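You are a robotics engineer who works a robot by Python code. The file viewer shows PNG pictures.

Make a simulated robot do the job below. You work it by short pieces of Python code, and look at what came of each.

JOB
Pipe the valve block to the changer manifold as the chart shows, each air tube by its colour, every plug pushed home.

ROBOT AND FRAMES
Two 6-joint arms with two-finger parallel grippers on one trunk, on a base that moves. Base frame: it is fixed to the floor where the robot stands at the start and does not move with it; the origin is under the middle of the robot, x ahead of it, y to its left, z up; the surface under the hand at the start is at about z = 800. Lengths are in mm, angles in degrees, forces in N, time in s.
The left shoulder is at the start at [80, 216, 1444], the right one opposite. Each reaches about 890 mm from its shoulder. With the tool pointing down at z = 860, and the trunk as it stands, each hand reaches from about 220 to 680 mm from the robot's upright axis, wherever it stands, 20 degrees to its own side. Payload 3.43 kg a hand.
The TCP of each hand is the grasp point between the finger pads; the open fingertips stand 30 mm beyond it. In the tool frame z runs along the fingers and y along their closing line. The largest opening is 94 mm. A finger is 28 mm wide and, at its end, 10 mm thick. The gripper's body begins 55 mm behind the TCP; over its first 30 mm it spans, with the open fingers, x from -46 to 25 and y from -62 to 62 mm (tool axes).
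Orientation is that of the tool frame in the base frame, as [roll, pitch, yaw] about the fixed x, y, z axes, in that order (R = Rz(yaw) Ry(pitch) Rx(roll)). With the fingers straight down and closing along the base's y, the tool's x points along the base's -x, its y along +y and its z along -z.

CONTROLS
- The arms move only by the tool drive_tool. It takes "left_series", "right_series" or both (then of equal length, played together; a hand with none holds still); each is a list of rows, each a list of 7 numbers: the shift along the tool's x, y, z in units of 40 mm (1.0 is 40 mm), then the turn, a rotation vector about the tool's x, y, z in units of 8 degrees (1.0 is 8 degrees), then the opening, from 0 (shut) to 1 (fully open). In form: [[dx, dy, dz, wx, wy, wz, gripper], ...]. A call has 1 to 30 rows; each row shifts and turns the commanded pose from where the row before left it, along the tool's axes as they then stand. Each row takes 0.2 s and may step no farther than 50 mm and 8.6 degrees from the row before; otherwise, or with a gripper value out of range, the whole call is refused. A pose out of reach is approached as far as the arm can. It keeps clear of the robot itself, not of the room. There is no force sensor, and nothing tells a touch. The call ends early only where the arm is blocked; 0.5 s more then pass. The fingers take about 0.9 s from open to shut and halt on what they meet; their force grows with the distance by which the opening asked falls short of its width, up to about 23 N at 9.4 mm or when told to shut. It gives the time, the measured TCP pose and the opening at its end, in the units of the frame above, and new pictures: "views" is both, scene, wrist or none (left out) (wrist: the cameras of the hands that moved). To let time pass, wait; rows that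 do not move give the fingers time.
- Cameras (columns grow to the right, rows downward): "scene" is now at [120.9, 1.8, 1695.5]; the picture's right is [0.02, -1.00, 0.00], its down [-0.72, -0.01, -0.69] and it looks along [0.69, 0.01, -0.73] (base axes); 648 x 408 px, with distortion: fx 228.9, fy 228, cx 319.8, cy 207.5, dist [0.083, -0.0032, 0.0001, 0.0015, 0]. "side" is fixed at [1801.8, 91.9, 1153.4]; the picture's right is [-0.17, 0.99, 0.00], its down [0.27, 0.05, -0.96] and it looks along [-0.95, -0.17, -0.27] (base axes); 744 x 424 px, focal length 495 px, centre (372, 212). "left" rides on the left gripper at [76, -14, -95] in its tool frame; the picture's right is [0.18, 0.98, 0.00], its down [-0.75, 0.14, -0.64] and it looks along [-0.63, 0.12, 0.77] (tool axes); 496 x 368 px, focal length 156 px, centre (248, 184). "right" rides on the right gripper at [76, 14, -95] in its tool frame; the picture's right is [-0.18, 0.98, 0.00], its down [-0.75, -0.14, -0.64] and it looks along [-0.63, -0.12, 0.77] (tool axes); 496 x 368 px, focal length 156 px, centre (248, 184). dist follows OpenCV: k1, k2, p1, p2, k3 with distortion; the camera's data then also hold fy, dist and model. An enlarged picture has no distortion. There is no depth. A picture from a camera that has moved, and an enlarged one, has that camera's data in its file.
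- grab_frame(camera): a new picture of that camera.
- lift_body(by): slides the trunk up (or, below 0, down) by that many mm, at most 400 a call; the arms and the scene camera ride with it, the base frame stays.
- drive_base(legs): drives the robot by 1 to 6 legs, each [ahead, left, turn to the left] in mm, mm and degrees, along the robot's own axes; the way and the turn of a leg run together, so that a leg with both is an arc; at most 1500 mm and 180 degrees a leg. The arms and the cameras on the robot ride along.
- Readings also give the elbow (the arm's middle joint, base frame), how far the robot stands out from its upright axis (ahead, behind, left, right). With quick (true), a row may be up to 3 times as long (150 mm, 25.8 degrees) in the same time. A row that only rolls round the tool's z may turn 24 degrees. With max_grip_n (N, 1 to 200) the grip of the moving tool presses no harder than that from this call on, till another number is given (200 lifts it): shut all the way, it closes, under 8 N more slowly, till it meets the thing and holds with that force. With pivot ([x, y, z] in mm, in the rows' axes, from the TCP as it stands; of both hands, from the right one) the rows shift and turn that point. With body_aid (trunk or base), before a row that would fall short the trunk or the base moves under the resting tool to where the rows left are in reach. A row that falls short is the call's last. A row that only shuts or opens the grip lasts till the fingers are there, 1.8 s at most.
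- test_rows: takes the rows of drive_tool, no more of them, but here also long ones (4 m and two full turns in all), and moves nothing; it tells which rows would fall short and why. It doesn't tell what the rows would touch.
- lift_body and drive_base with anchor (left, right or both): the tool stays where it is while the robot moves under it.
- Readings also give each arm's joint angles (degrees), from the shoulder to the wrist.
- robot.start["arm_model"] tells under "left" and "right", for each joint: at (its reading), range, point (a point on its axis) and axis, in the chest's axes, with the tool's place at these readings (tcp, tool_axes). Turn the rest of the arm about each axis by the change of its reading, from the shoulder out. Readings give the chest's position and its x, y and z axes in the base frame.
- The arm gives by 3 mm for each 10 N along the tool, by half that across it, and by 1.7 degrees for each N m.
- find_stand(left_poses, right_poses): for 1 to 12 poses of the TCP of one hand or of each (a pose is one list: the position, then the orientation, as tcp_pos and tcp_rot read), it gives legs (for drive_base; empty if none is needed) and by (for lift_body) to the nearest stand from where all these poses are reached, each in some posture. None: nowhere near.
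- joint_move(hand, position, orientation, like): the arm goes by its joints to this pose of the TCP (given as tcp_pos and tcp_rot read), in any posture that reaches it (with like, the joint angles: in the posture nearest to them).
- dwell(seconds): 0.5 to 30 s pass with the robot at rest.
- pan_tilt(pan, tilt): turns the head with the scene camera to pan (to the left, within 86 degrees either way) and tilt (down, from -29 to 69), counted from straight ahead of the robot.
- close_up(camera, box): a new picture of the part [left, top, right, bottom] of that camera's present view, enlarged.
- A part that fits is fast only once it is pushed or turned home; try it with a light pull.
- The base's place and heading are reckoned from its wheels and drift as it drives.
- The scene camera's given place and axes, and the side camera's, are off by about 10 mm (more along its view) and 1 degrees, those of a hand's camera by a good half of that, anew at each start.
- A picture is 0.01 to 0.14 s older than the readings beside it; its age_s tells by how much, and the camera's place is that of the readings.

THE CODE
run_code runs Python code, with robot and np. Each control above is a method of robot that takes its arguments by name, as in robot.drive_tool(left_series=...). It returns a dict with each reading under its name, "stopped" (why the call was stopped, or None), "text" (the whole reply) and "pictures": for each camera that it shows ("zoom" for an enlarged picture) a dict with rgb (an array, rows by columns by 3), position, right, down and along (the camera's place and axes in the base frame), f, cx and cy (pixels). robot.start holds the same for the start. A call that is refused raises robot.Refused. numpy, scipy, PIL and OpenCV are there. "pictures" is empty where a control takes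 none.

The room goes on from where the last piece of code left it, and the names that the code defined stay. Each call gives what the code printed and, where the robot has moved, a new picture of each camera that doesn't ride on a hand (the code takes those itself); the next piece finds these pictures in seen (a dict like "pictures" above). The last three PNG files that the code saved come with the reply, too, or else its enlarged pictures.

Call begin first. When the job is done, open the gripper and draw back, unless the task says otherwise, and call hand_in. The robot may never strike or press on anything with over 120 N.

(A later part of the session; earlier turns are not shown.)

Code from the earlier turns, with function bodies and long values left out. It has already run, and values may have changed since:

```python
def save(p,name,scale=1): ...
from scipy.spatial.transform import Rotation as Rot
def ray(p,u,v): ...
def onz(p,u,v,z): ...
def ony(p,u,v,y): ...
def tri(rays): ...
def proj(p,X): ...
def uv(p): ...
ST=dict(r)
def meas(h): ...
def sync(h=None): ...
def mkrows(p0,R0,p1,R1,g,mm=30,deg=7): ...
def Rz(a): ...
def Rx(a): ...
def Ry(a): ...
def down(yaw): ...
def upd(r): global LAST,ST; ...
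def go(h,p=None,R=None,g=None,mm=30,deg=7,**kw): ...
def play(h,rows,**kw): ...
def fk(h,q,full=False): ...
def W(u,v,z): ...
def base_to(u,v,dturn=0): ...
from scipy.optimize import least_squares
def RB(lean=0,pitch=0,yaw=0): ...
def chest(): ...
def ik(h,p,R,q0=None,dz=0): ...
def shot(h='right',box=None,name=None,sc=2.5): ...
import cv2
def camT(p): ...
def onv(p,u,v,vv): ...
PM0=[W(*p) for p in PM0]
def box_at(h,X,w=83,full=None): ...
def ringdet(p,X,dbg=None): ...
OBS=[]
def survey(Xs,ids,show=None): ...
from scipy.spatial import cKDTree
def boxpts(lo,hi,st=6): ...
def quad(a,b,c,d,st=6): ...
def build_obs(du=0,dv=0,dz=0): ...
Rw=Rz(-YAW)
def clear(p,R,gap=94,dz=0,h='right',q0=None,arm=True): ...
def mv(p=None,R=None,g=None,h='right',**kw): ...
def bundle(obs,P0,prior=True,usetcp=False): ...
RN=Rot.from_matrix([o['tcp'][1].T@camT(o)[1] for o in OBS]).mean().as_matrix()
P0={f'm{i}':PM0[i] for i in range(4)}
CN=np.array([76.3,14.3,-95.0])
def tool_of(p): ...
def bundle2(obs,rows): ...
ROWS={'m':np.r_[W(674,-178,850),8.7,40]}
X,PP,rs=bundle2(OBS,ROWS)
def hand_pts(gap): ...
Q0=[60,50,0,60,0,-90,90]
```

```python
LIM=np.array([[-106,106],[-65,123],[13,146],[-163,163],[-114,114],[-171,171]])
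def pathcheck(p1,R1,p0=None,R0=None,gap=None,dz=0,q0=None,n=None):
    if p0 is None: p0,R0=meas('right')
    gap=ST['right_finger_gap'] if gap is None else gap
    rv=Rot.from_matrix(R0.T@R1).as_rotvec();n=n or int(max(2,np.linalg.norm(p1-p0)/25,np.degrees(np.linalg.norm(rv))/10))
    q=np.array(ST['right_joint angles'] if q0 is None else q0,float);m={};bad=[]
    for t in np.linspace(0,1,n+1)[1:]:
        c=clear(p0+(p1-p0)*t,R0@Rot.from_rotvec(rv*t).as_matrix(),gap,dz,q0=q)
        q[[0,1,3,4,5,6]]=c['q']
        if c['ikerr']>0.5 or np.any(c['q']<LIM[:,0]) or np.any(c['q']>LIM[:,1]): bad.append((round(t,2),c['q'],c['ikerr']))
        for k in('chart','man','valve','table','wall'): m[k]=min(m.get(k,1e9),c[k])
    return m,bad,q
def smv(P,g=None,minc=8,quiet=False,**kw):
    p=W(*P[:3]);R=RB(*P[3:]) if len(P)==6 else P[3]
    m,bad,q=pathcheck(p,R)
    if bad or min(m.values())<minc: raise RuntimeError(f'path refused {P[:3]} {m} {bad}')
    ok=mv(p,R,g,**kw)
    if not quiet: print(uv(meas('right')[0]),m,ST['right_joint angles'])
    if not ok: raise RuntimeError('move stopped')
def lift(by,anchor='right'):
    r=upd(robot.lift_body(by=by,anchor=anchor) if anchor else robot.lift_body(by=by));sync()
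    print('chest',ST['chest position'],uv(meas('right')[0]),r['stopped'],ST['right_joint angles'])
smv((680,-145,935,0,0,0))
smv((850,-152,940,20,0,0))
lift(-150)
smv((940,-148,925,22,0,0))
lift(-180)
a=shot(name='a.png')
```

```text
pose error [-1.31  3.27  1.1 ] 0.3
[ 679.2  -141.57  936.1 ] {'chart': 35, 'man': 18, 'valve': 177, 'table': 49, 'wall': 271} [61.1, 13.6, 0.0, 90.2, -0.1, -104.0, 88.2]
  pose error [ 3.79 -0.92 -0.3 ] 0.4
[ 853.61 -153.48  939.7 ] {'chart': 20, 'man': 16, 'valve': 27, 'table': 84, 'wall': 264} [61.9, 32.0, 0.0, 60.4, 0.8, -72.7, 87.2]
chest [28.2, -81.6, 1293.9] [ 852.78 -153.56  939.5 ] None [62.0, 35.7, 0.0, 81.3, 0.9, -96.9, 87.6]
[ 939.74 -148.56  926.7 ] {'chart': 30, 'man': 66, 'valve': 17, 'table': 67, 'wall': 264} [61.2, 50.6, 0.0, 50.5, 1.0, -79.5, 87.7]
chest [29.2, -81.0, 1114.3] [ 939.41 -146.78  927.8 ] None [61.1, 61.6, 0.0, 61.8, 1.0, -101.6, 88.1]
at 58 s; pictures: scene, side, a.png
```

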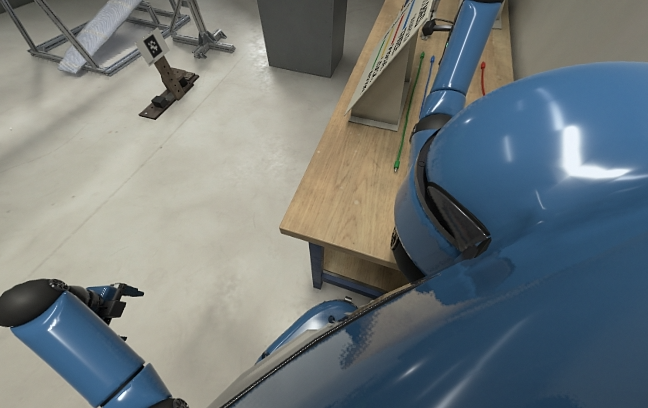

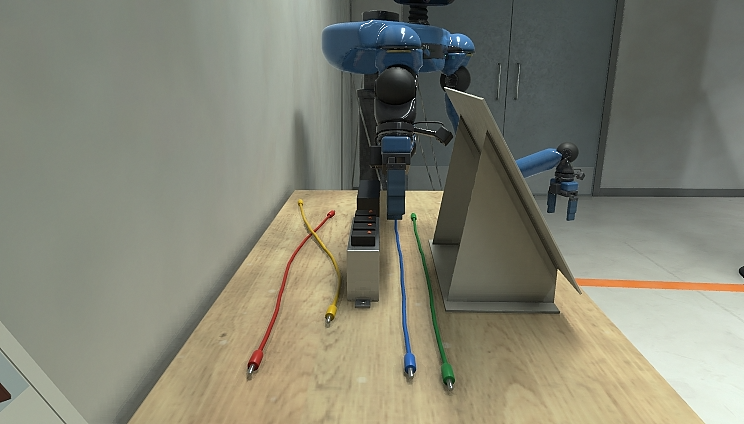

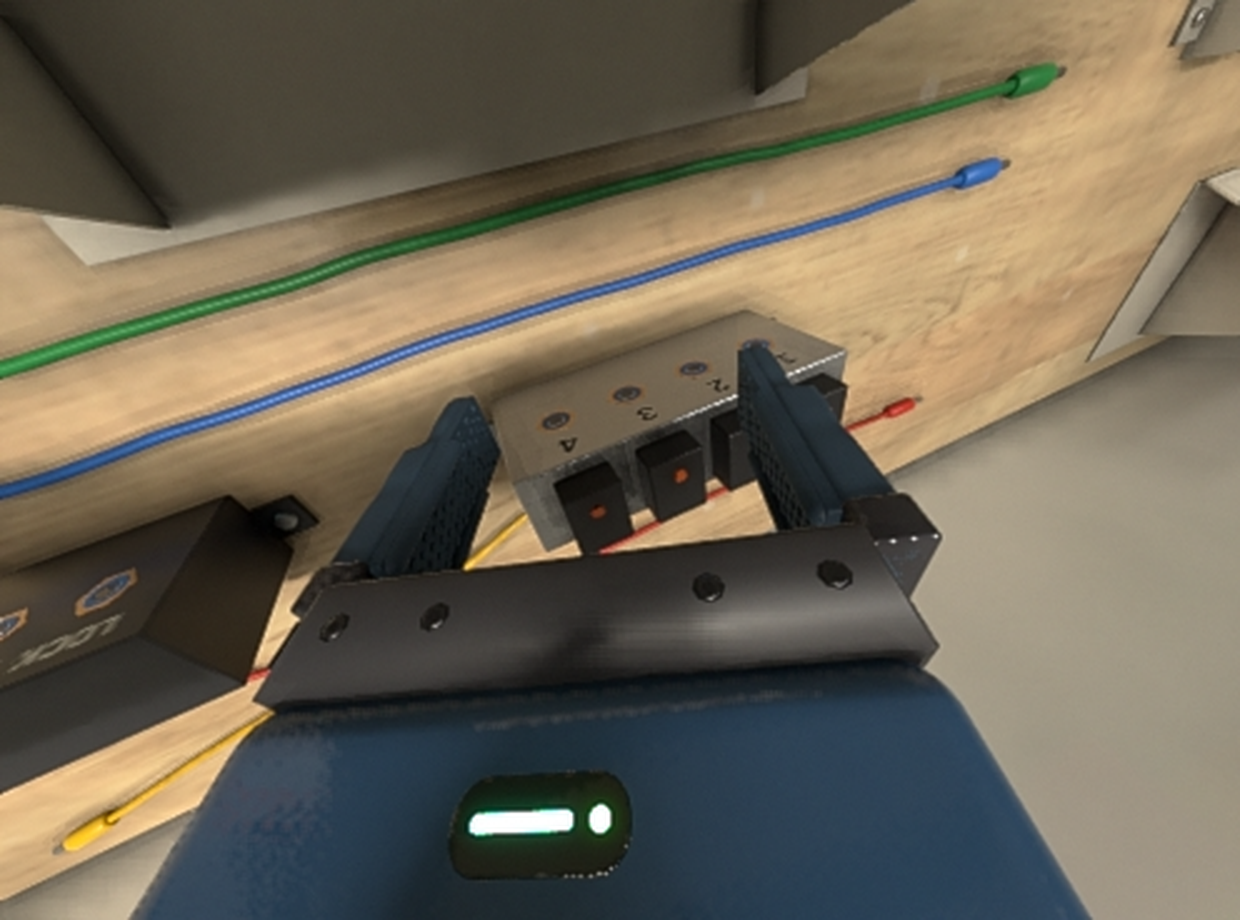

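```python
def cc(p):
    pt,Rt=tool_of(p);q=dict(p);Rc=Rt@RN@Rot.from_rotvec(np.radians(X[3:6])).as_matrix()
    q['position']=pt+Rt@(CN+X[:3]);q['right'],q['down'],q['along']=Rc.T;q['tool']=(pt,Rt);return q
ac=cc(a)
PV0=[onv(ac,x/2.5,y/2.5,-177) for x,y in((556,421),(626,394),(694,369))];print(PV0)
PV0.append(2*PV0[2]-PV0[1]);PV0=[W(*p) for p in PV0]
def survey(Xs,ids,show=None):
    full=cc(shot());outs=[]
    for Xp,i in zip(Xs,ids):
        c=proj(full,Xp)
        if not(10<c[0]<486 and 10<c[1]<358): continue
        p=shot(box=box_at('right',Xp,83,full));dbg=p['rgb'].copy();d=ringdet(cc(p),Xp,dbg)
        outs.append(cv2.resize(dbg,(248,184)))
        if d is not None:
            OBS.append(dict(id=i,d=d,**{k:v for k,v in p.items() if k!='rgb'}))
    return outs
ims=[]
for P in [(940,-125,885,12,0,0),(975,-130,875,20,0,0),(1020,-125,890,34,0,0),(1040,-130,885,42,4,0)]:
    smv(P);n=len(OBS);o=survey(PV0,['v0','v1','v2','v3']);print([x['id'] for x in OBS[n:]]);ims.append(np.hstack(o+[np.zeros_like(o[0])]*(4-len(o))))
save(np.vstack(ims),'a.png',1.4)
b=shot(name='b.png');c=shot('side',box=[320,60,480,320],name='c.png',sc=2)
```

```text
[array([ 934.8 , -177.  ,  848.04]), array([ 974.92, -177.  ,  847.34]), array([1016.25, -177.  ,  847.83])]
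  pose error [ 0.41 -0.52 -4.5 ] 0.3
[ 940.32 -125.58  880.5 ] {'chart': 31, 'man': 45, 'valve': 28, 'table': 36, 'wall': 272} [58.9, 65.8, 0.0, 45.7, -0.3, -99.5, 90.3]
['v1']
[ 975.1 -131.   877.2] {'chart': 38, 'man': 65, 'valve': 12, 'table': 19, 'wall': 275} [59.6, 67.5, 0.0, 39.9, 0.6, -87.5, 89.4]
['v2']
[1020.95 -125.58  889.5 ] {'chart': 32, 'man': 67, 'valve': 16, 'table': 23, 'wall': 276} [59.0, 67.2, 0.0, 38.8, -0.3, -72.1, 89.8]
['v3']
[1037.65 -130.15  887.2 ] {'chart': 35, 'man': 59, 'valve': 12, 'table': 15, 'wall': 277} [58.1, 64.3, 0.0, 41.1, -5.2, -63.4, 93.4]
['v2', 'v3']
at 62 s; pictures: scene, side, a.png, b.png, c.png
```

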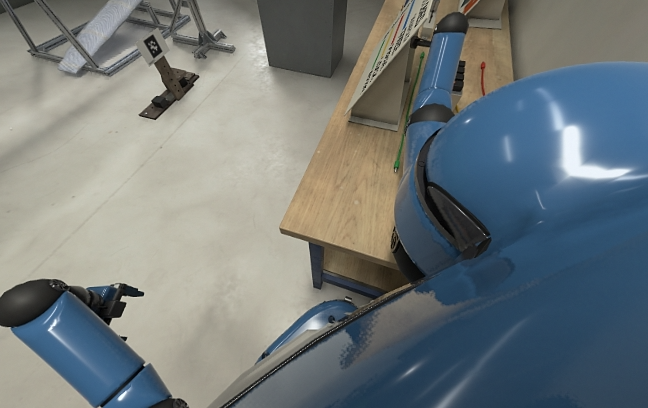

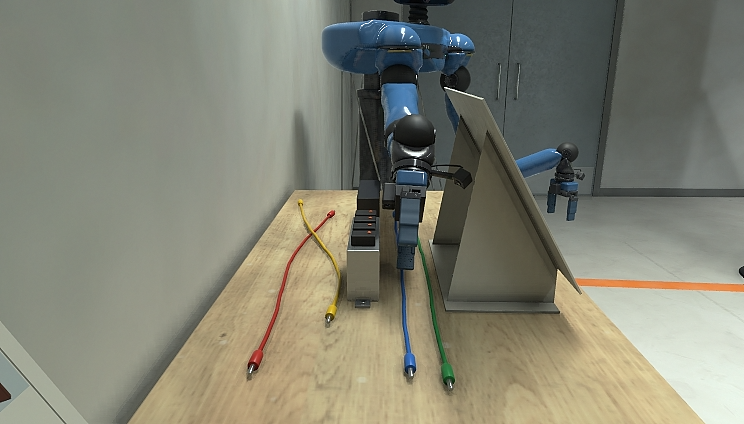

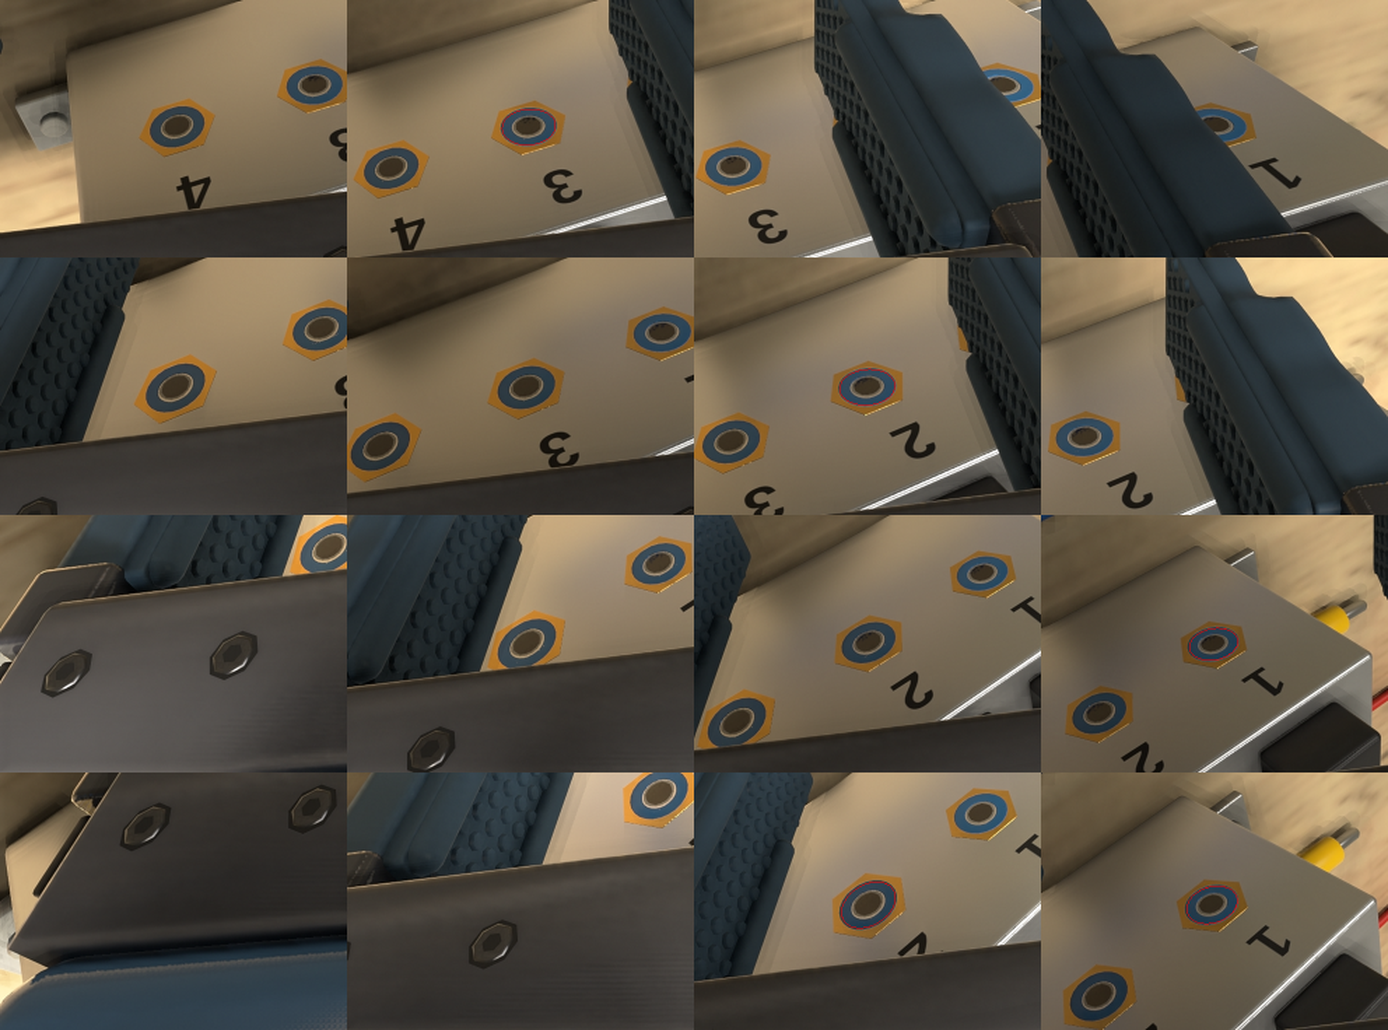

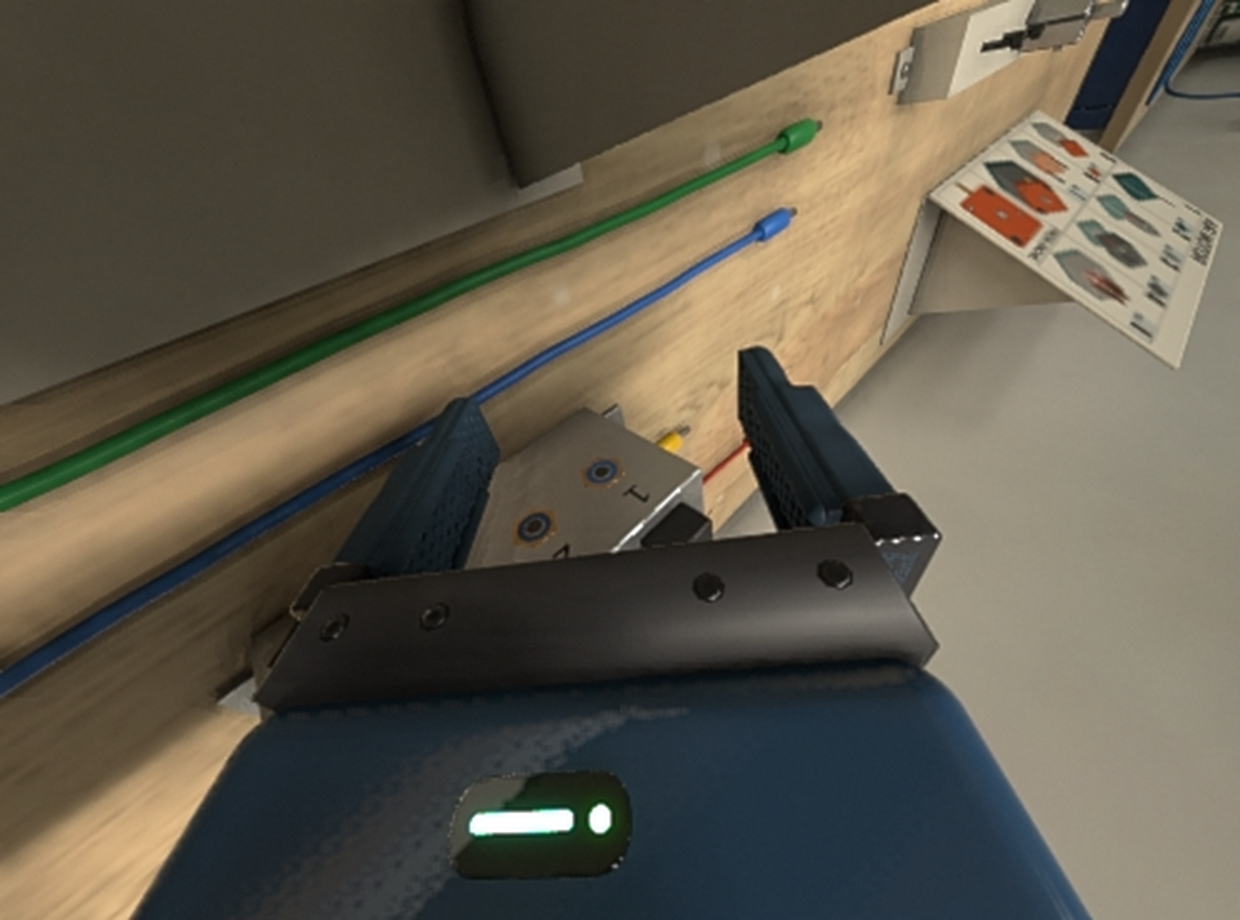

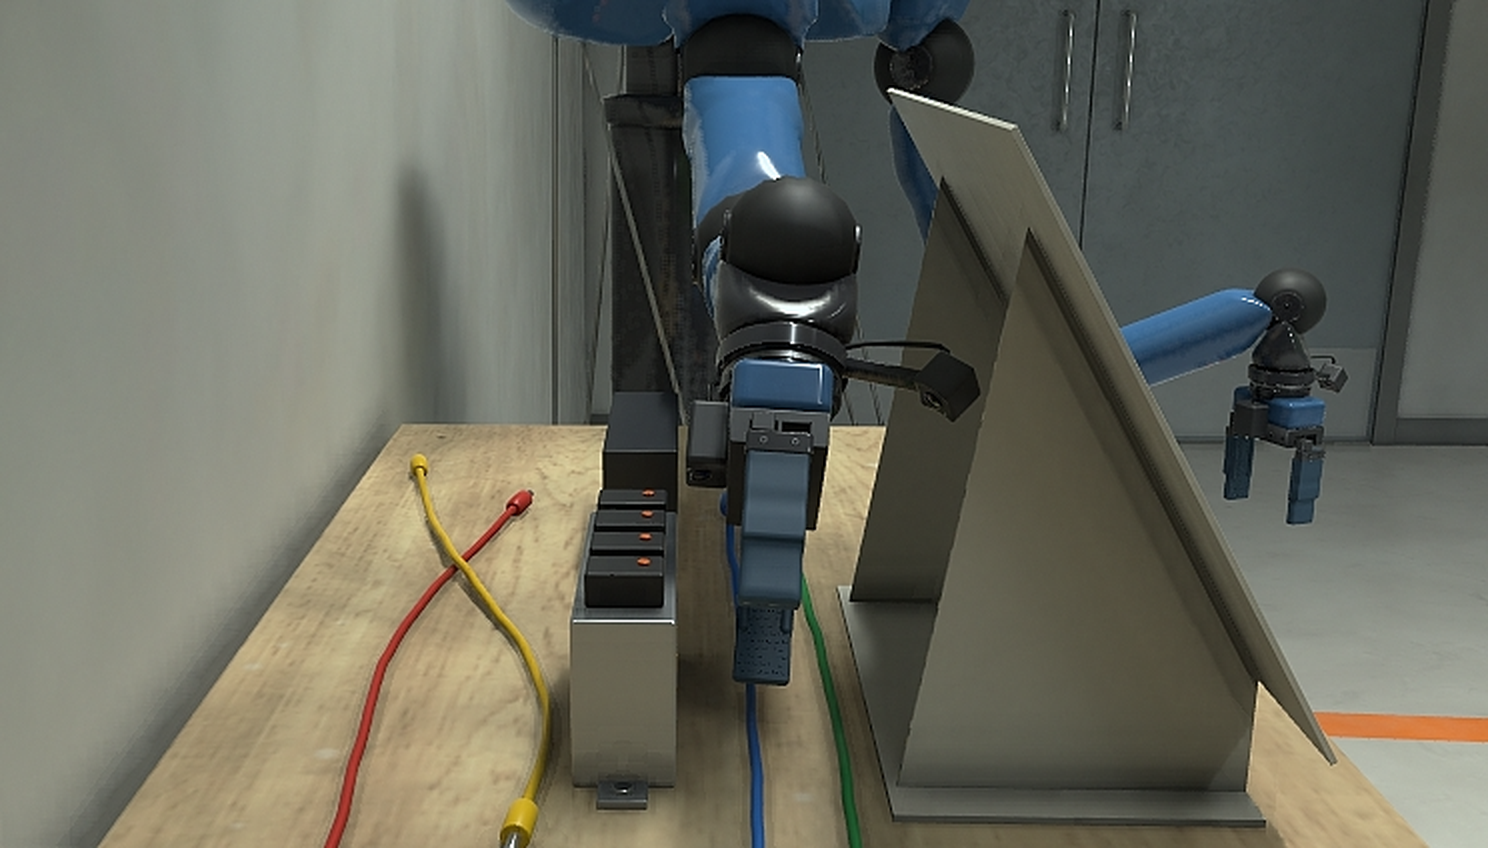

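```python
def ringdet(p,Xp,dbg=None):
    c=proj(p,Xp);im=cv2.GaussianBlur(p['rgb'],(3,3),0.7).astype(float);H,Wd=im.shape[:2]
    rad=p['f']*7.5/((np.array(Xp)-p['position'])@p['along'])
    if not(rad<c[0]<Wd-rad and rad<c[1]<H-rad): return None
    m=(((im[...,2]-im[...,0])>0.05*im[...,2]+4)&(im[...,1]>0.6*im[...,2])).astype(np.uint8)
    cs,_=cv2.findContours(m,cv2.RETR_EXTERNAL,cv2.CHAIN_APPROX_NONE);best=None
    for k in cs:
        if len(k)<20: continue
        e=cv2.fitEllipse(k);ar=cv2.contourArea(k);ea=np.pi*e[1][0]*e[1][1]/4
        d=np.hypot(e[0][0]-c[0],e[0][1]-c[1])
        if d<2.2*rad and 0.6*rad<max(e[1])/2<1.5*rad and abs(ar/ea-1)<0.03 and (best is None or d<best[0]): best=(d,e)
    if best is None: return None
    e=best[1]
    if dbg is not None: cv2.ellipse(dbg,e,(255,0,0),1)
    return np.array(e[0])+0.5
FULL=[b]
for P in [(1030,-140,875,34,0,0),(1000,-138,868,25,5,0),(970,-140,865,15,0,0),(920,-135,872,2,0,0),(985,-140,930,25,0,0),(930,-135,900,10,-5,0)]:
    smv(P,minc=5);n=len(OBS);o=survey(PV0,['v0','v1','v2','v3']);print([x['id'] for x in OBS[n:]]);FULL.append(shot())
ROWS['v']=np.r_[W(995,-177,849),8.7,40]
X,PP,rs=bundle2(OBS,ROWS);print(X,{k:uv(v) for k,v in PP.items()},rs.std(0))
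save(FULL[5],'a.png',2.5);save(FULL[6],'b.png',2.5)
```

```text
Traceback (most recent call last):
  File "code26", line 19, in <module>
    smv(P,minc=5);n=len(OBS);o=survey(PV0,['v0','v1','v2','v3']);print([x['id'] for x in OBS[n:]]);FULL.append(shot())
    ~~~^^^^^^^^^^
  File "code24", line 17, in smv
    if bad or min(m.values())<minc: raise RuntimeError(f'path refused {P[:3]} {m} {bad}')
                                    ^^^^^^^^^^^^^^^^^^^^^^^^^^^^^^^^^^^^^^^^^^^^^^^^^^^^^
RuntimeError: path refused (1030, -140, 875) {'chart': 44, 'man': 66, 'valve': 1, 'table': 10, 'wall': 270} []
at 62 s; pictures: none, as the robot has not moved
```

```python
for P in [(1030,-128,880,34,0,0),(1000,-130,875,25,5,0),(970,-132,872,15,0,0),(918,-132,872,2,0,0),(985,-138,925,25,0,0),(930,-130,900,10,0,0)]:
    smv(P,minc=5);n=len(OBS);o=survey(PV0,['v0','v1','v2','v3']);print([x['id'] for x in OBS[n:]]);FULL.append(shot())
ROWS['v']=np.r_[W(995,-177,849),8.7,40]
X,PP,rs=bundle2(OBS,ROWS);print(X,{k:uv(v) for k,v in PP.items()},rs.std(0))
save(FULL[5],'a.png',2.5);save(FULL[6],'b.png',2.5)
```

```text
[1029.87 -127.45  878.8 ] {'chart': 38, 'man': 68, 'valve': 10, 'table': 15, 'wall': 276} [59.3, 70.9, 0.0, 29.2, 0.2, -66.0, 89.9]
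['v2', 'v3']
[1001.25 -131.36  875.8 ] {'chart': 37, 'man': 86, 'valve': 13, 'table': 14, 'wall': 277} [57.9, 71.0, 0.0, 31.4, -5.7, -77.6, 92.6]
['v1', 'v2', 'v3']
[ 969.55 -130.25  872.3 ] {'chart': 41, 'man': 93, 'valve': 12, 'table': 17, 'wall': 274} [59.3, 72.6, 0.0, 29.4, -0.1, -87.0, 89.5]
['v0', 'v1', 'v2']
[ 920.01 -132.08  871.6 ] {'chart': 44, 'man': 83, 'valve': 17, 'table': 26, 'wall': 274} [59.5, 70.6, 0.0, 34.8, -0.1, -103.1, 89.3]
['v0', 'v3']
[ 984.91 -137.66  925.1 ] {'chart': 24, 'man': 74, 'valve': 25, 'table': 42, 'wall': 271} [60.1, 69.0, 0.0, 44.7, 0.4, -88.9, 89.2]
['v1', 'v2', 'v3']
[ 930.76 -128.57  898.7 ] {'chart': 26, 'man': 65, 'valve': 29, 'table': 52, 'wall': 273} [59.3, 66.9, 0.0, 47.0, 0.1, -103.9, 90.0]
['v0', 'v1', 'v3']
[   0.31    4.59   -0.85   -0.13    0.28    0.29  694.12  -73.25  849.9
    8.71   39.85 1010.89  -23.89  848.54    8.84   40.39] {'m0': array([ 615.27, -177.41,  849.9 ]), 'm1': array([ 655.13, -177.4 ,  849.9 ]), 'm2': array([ 694.98, -177.4 ,  849.9 ]), 'm3': array([ 734.83, -177.39,  849.9 ]), 'v0': array([ 935.07, -176.67,  848.54]), 'v1': array([ 975.45, -176.57,  848.54]), 'v2': array([1015.84, -176.48,  848.54]), 'v3': array([1056.23, -176.38,  848.54])} [0.36 0.33]
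at 68 s; pictures: scene, side, a.png, b.png
```

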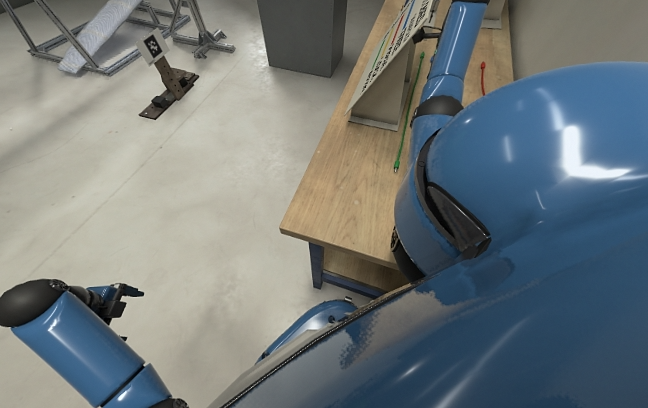

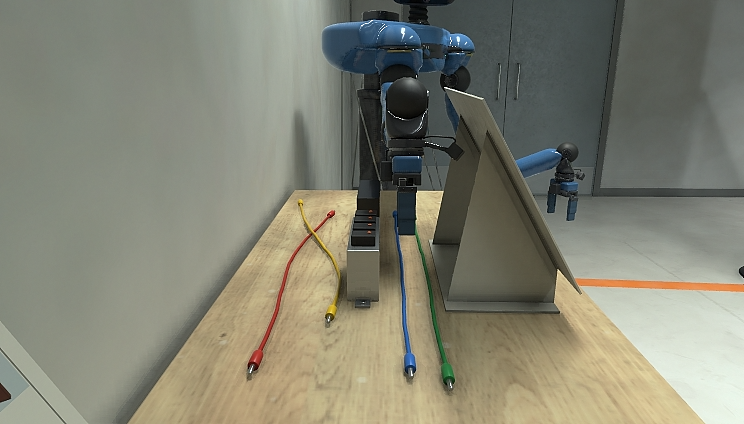

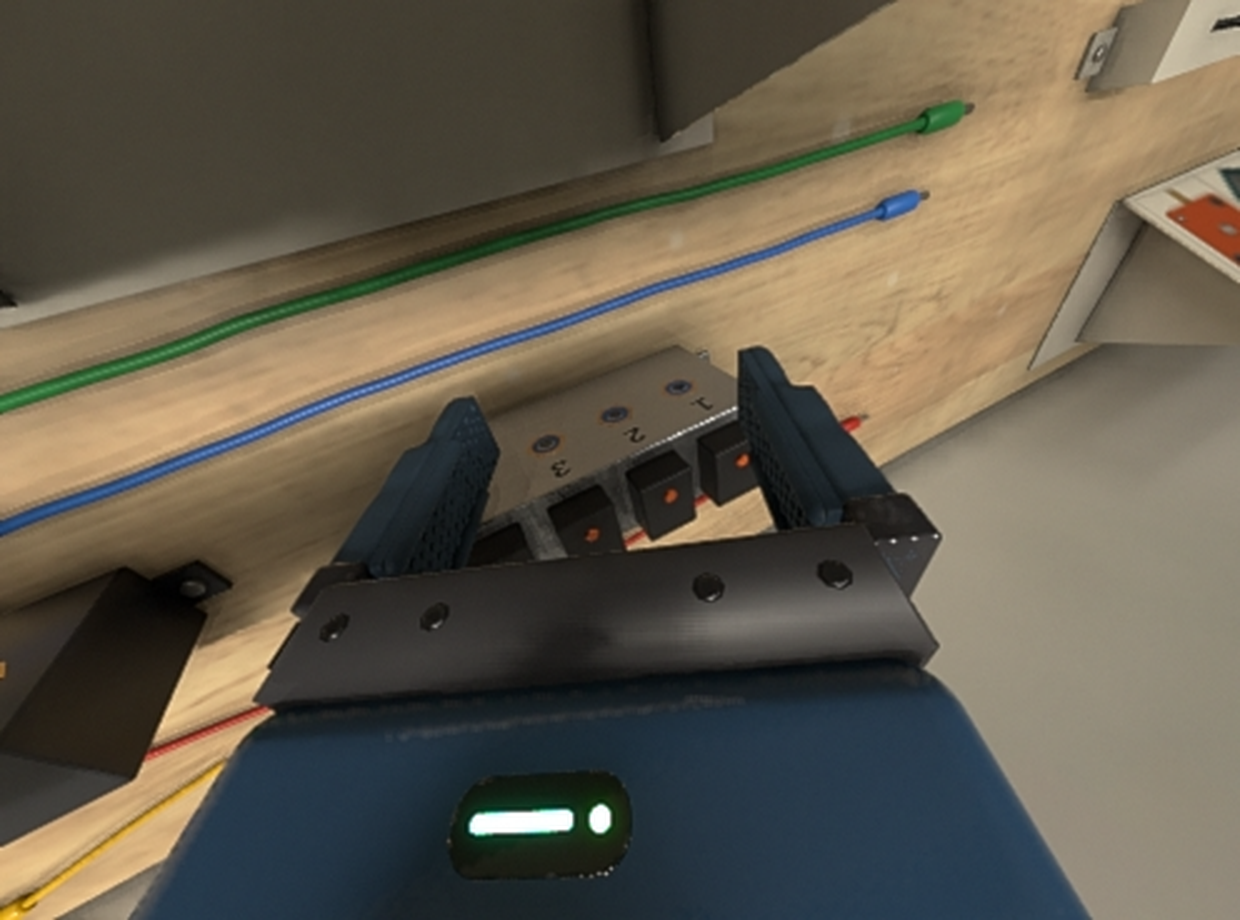

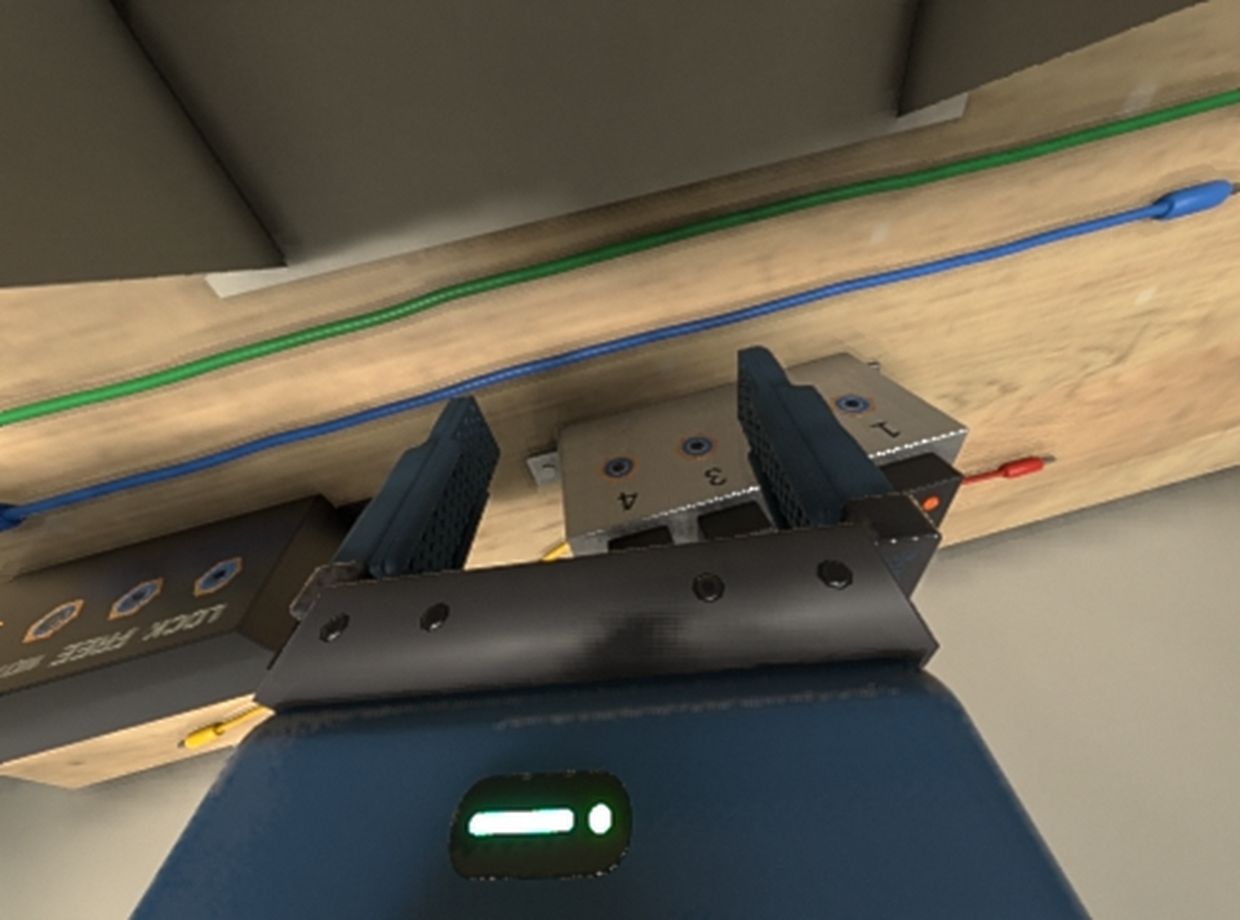

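```python
F5,F6,F0=cc(FULL[5]),cc(FULL[6]),ac
s=2.5
for n,(x,y) in {'bot near':(560,429),'bot far':(848,352),'top far':(966,430),'top near':(567,539)}.items(): print(n,onv(F6,x/s,y/s,-176.6))
for n,(x,y) in {'chart base near':(220,297),'chart base far':(962,116),'sup near':(286,265),'sup far':(899,115)}.items(): print(n,uv(onz(F6,x/s,y/s,808)))
for vv in(-180,-182,-184): print('sol',vv,onv(F5,634/s,488/s,vv),onv(F5,689/s,462/s,vv),onv(F5,670/s,450/s,vv))
c=shot('side',box=[335,170,405,320],name='c.png',sc=2)
smv((985,-138,925,25,0,0))
b=shot(box=[210,130,310,230],name='b.png')
```

```text
bot near [ 908.3  -176.6   801.57]
bot far [1085.62 -176.6   800.63]
top far [1083.58 -176.6   884.55]
top near [ 906.32 -176.6   885.3 ]
chart base near [798.95 -71.66 808.  ]
chart base far [1111.22  -74.09  808.  ]
sup near [829.36 -66.78 808.  ]
sup far [1082.06  -68.4   808.  ]
sol -180 [ 999.76 -180.    901.74] [1028.1  -180.    901.82] [1025.67 -180.    889.07]
sol -182 [1000.39 -182.    899.75] [1029.21 -182.    899.83] [1026.73 -182.    886.87]
sol -184 [1001.03 -184.    897.76] [1030.32 -184.    897.84] [1027.8  -184.    884.67]
  pose error [-1.64 -4.08 -1.3 ] 0.5
[ 982.76 -141.78  923.7 ] {'chart': 24, 'man': 70, 'valve': 25, 'table': 58, 'wall': 271} [60.4, 68.6, 0.0, 45.2, 0.7, -89.2, 88.9]
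at 69 s; pictures: scene, side, c.png, b.png
```

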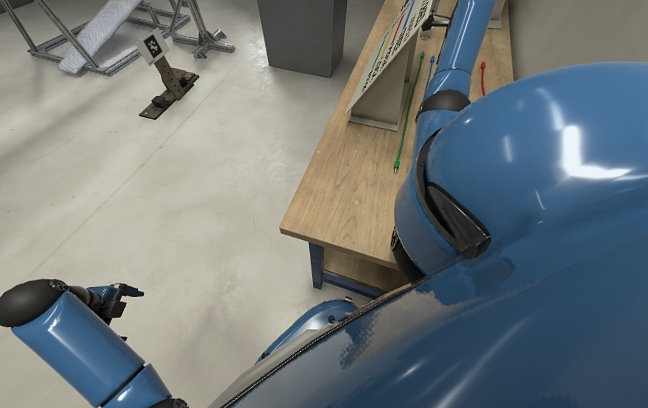

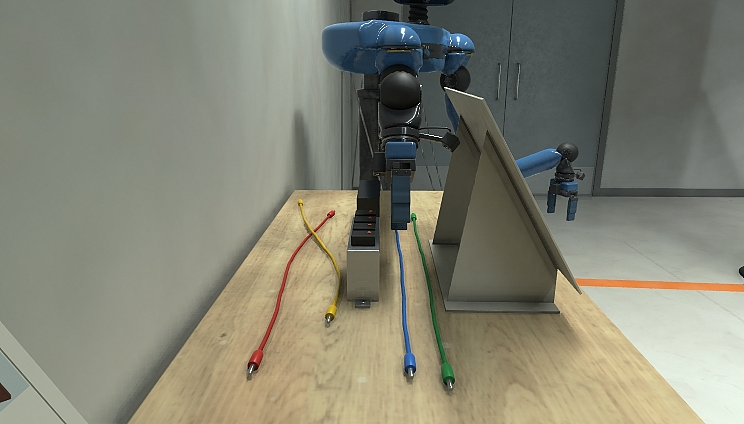

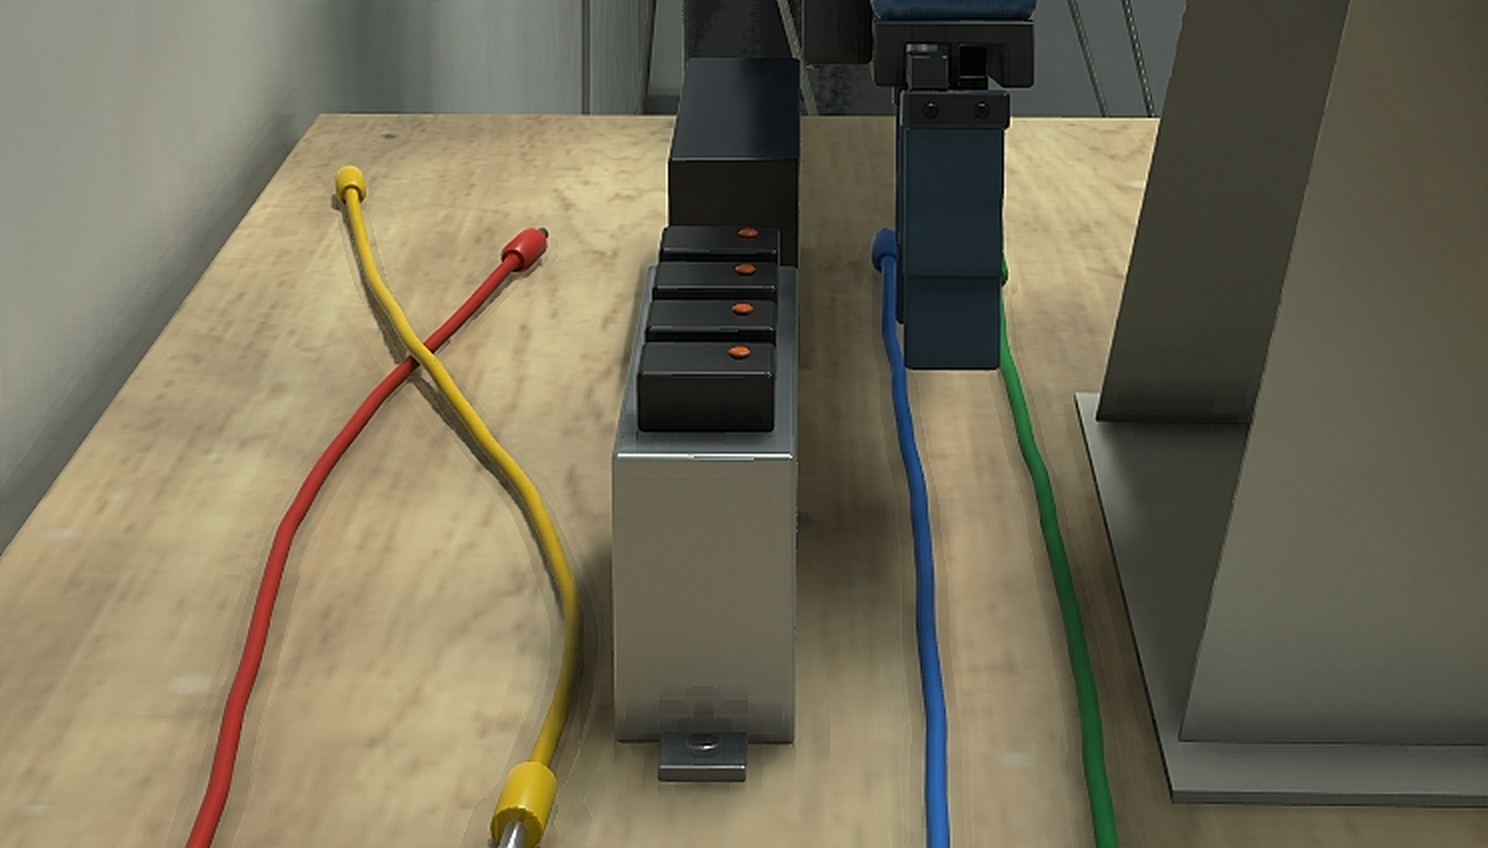

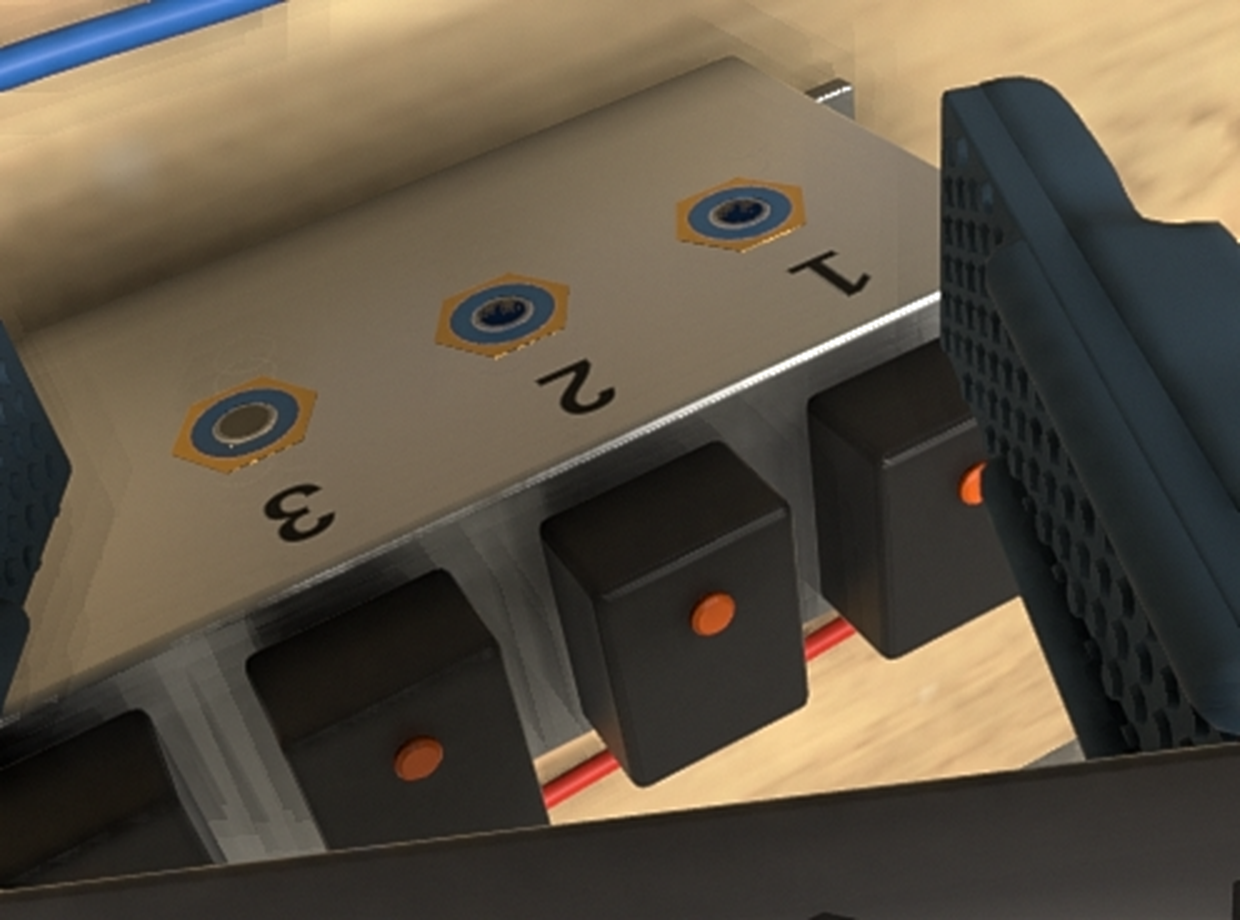

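```python
def build_obs():
    ch=[quad((740,-48,1117),(1169,-50,1117),(1169,102,857),(740,104,857))]
    for u in(829,1082): ch.append(quad((u,-68,803),(u,95,803),(u,70,900),(u,-20,1058)))
    ch.append(quad((798,-73,805),(1112,-74,805),(1112,98,805),(798,98,805)))
    O={'chart':np.vstack(ch),'man':boxpts((587,-227,801),(763,-177.4,886),2.5),'valve':np.vstack([boxpts((907,-227,801),(1084,-176.6,885),2.5)]+[boxpts((u-14.5,-221,885),(u+14.5,-182.6,902),2) for u in(935.5,975.5,1015.5,1055.5)])}
    return {k:cKDTree(v) for k,v in O.items()}
OB=build_obs();TZ=801
PORT={k:uv(v) for k,v in PP.items()}
for i in range(4): PORT[f'v{i}']=np.array([935.5+40.05*i,-176.55,848.6])
# side camera fit
SP=[((1083.6,-176.55,885),(795,455)),((1083.6,-176.55,801),(793,742)),((763,-177.4,886),(800,158)),((587,-177.4,886),(800,59)),((907.4,-176.6,885),(798,267)),((1111.5,-74,804),(1172,792)),((797,-72,804),(1075,393))]
pc0,Rc0=camT(c)
def sidecam(p,x):
    q=dict(p);Rc=Rc0@Rot.from_rotvec(np.radians(x[3:])).as_matrix();q['position']=pc0+x[:3];q['right'],q['down'],q['along']=Rc.T;return q
def rs_(x):
    q=sidecam(c,x);return np.r_[np.concatenate([(proj(q,W(*P))-np.array(d)/2)*(1 if i<5 else 0.3) for i,(P,d) in enumerate(SP)]),x[:3]/12,x[3:]/1]
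sol=least_squares(rs_,np.zeros(6));XS=sol.x;print(XS,sol.fun[:-6].reshape(-1,2),uv(pc0+XS[:3]))
def sc(p): return sidecam(p,XS)
smv((940,-150,925,22,0,0));lift(180)
smv((850,-152,935,20,0,0));lift(150)
smv((680,-145,930,0,0,0))
smv((620,-100,900,0,0,0))
```

```text
[-6.69  5.51 -6.82 -0.18  0.18 -0.41] [[ 0.26  0.25]
 [-0.52 -0.27]
 [-0.73 -0.31]
 [ 0.31 -0.21]
 [ 0.34  0.78]
 [ 0.78 -1.16]
 [ 0.37  0.45]] [1789.19 -175.24 1146.58]
[ 939.04 -150.47  925.4 ] {'chart': 27, 'man': 37, 'valve': 13, 'table': 73, 'wall': 265} [61.3, 60.9, 0.0, 62.7, 0.8, -101.3, 87.8]
chest [27.3, -80.7, 1293.4] [ 939.01 -150.06  923.8 ] None [61.3, 50.1, 0.0, 51.0, 0.8, -78.9, 87.5]
[ 851.44 -149.81  936.  ] {'chart': 22, 'man': 40, 'valve': 23, 'table': 77, 'wall': 264} [61.6, 35.0, 0.0, 81.8, 0.8, -96.7, 87.9]
chest [29.3, -81.0, 1442.3] [ 851.85 -149.77  935.8 ] None [61.6, 31.4, 0.0, 61.0, 0.8, -72.4, 87.6]
[ 678.24 -147.18  931.5 ] {'chart': 21, 'man': 16, 'valve': 44, 'table': 88, 'wall': 267} [61.9, 13.3, 0.0, 90.1, 0.0, -103.3, 86.9]
[621.7  -97.56 898.5 ] {'chart': 46, 'man': 32, 'valve': 191, 'table': 69, 'wall': 275} [54.8, 3.9, 0.0, 96.5, -0.1, -100.2, 94.1]
at 79 s; pictures: scene, side
```

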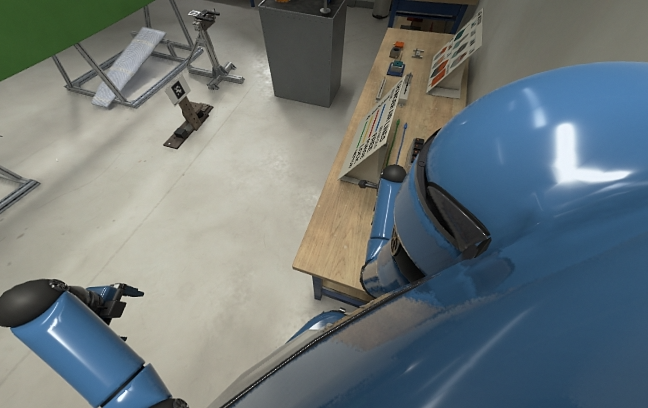

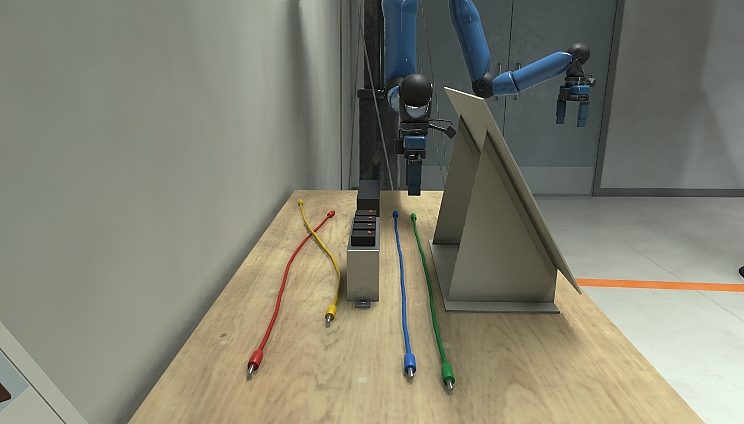

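```python
def topview(p,cu,cv_,su,sv,z=808,k=8,grid=10,name=None):
    # picture: u to the right, v upward
    us=cu+(np.arange(int(su*k))+.5)/k-su/2;vs=cv_-(np.arange(int(sv*k))+.5)/k+sv/2
    U,V=np.meshgrid(us,vs);P=np.stack([U,V,np.full_like(U,z)],-1)@Rw-p['position']
    zz=P@p['along'];zz[zz<1]=np.nan
    mx=p['cx']+p['f']*(P@p['right'])/zz-.5;my=p['cy']+p['f']*(P@p['down'])/zz-.5
    im=cv2.remap(p['rgb'],np.nan_to_num(mx,nan=-9).astype(np.float32),np.nan_to_num(my,nan=-9).astype(np.float32),cv2.INTER_CUBIC)
    ov=im.copy()
    for g in np.arange(np.ceil(us[0]/grid)*grid,us[-1],grid):
        x=int((g-cu+su/2)*k);cv2.line(ov,(x,0),(x,im.shape[0]),(255,255,255),1);cv2.putText(im,str(int(g)),(x+2,12),0,.4,(255,0,255),1)
    for g in np.arange(np.ceil(vs[-1]/grid)*grid,vs[0],grid):
        y=int((cv_+sv/2-g)*k);cv2.line(ov,(0,y),(im.shape[1],y),(255,255,255),1);cv2.putText(im,str(int(g)),(2,y-2),0,.4,(255,0,255),1)
    im=cv2.addWeighted(im,.7,ov,.3,0)
    if name: save(im,name)
    return im
full=cc(shot())
g1=cc(shot(box=box_at('right',W(630,-115,808),110,full)))
topview(g1,630,-115,110,80,k=11,name='a.png');save(g1,'b.png',2)
```

```text
at 79 s; pictures: a.png, b.png
```

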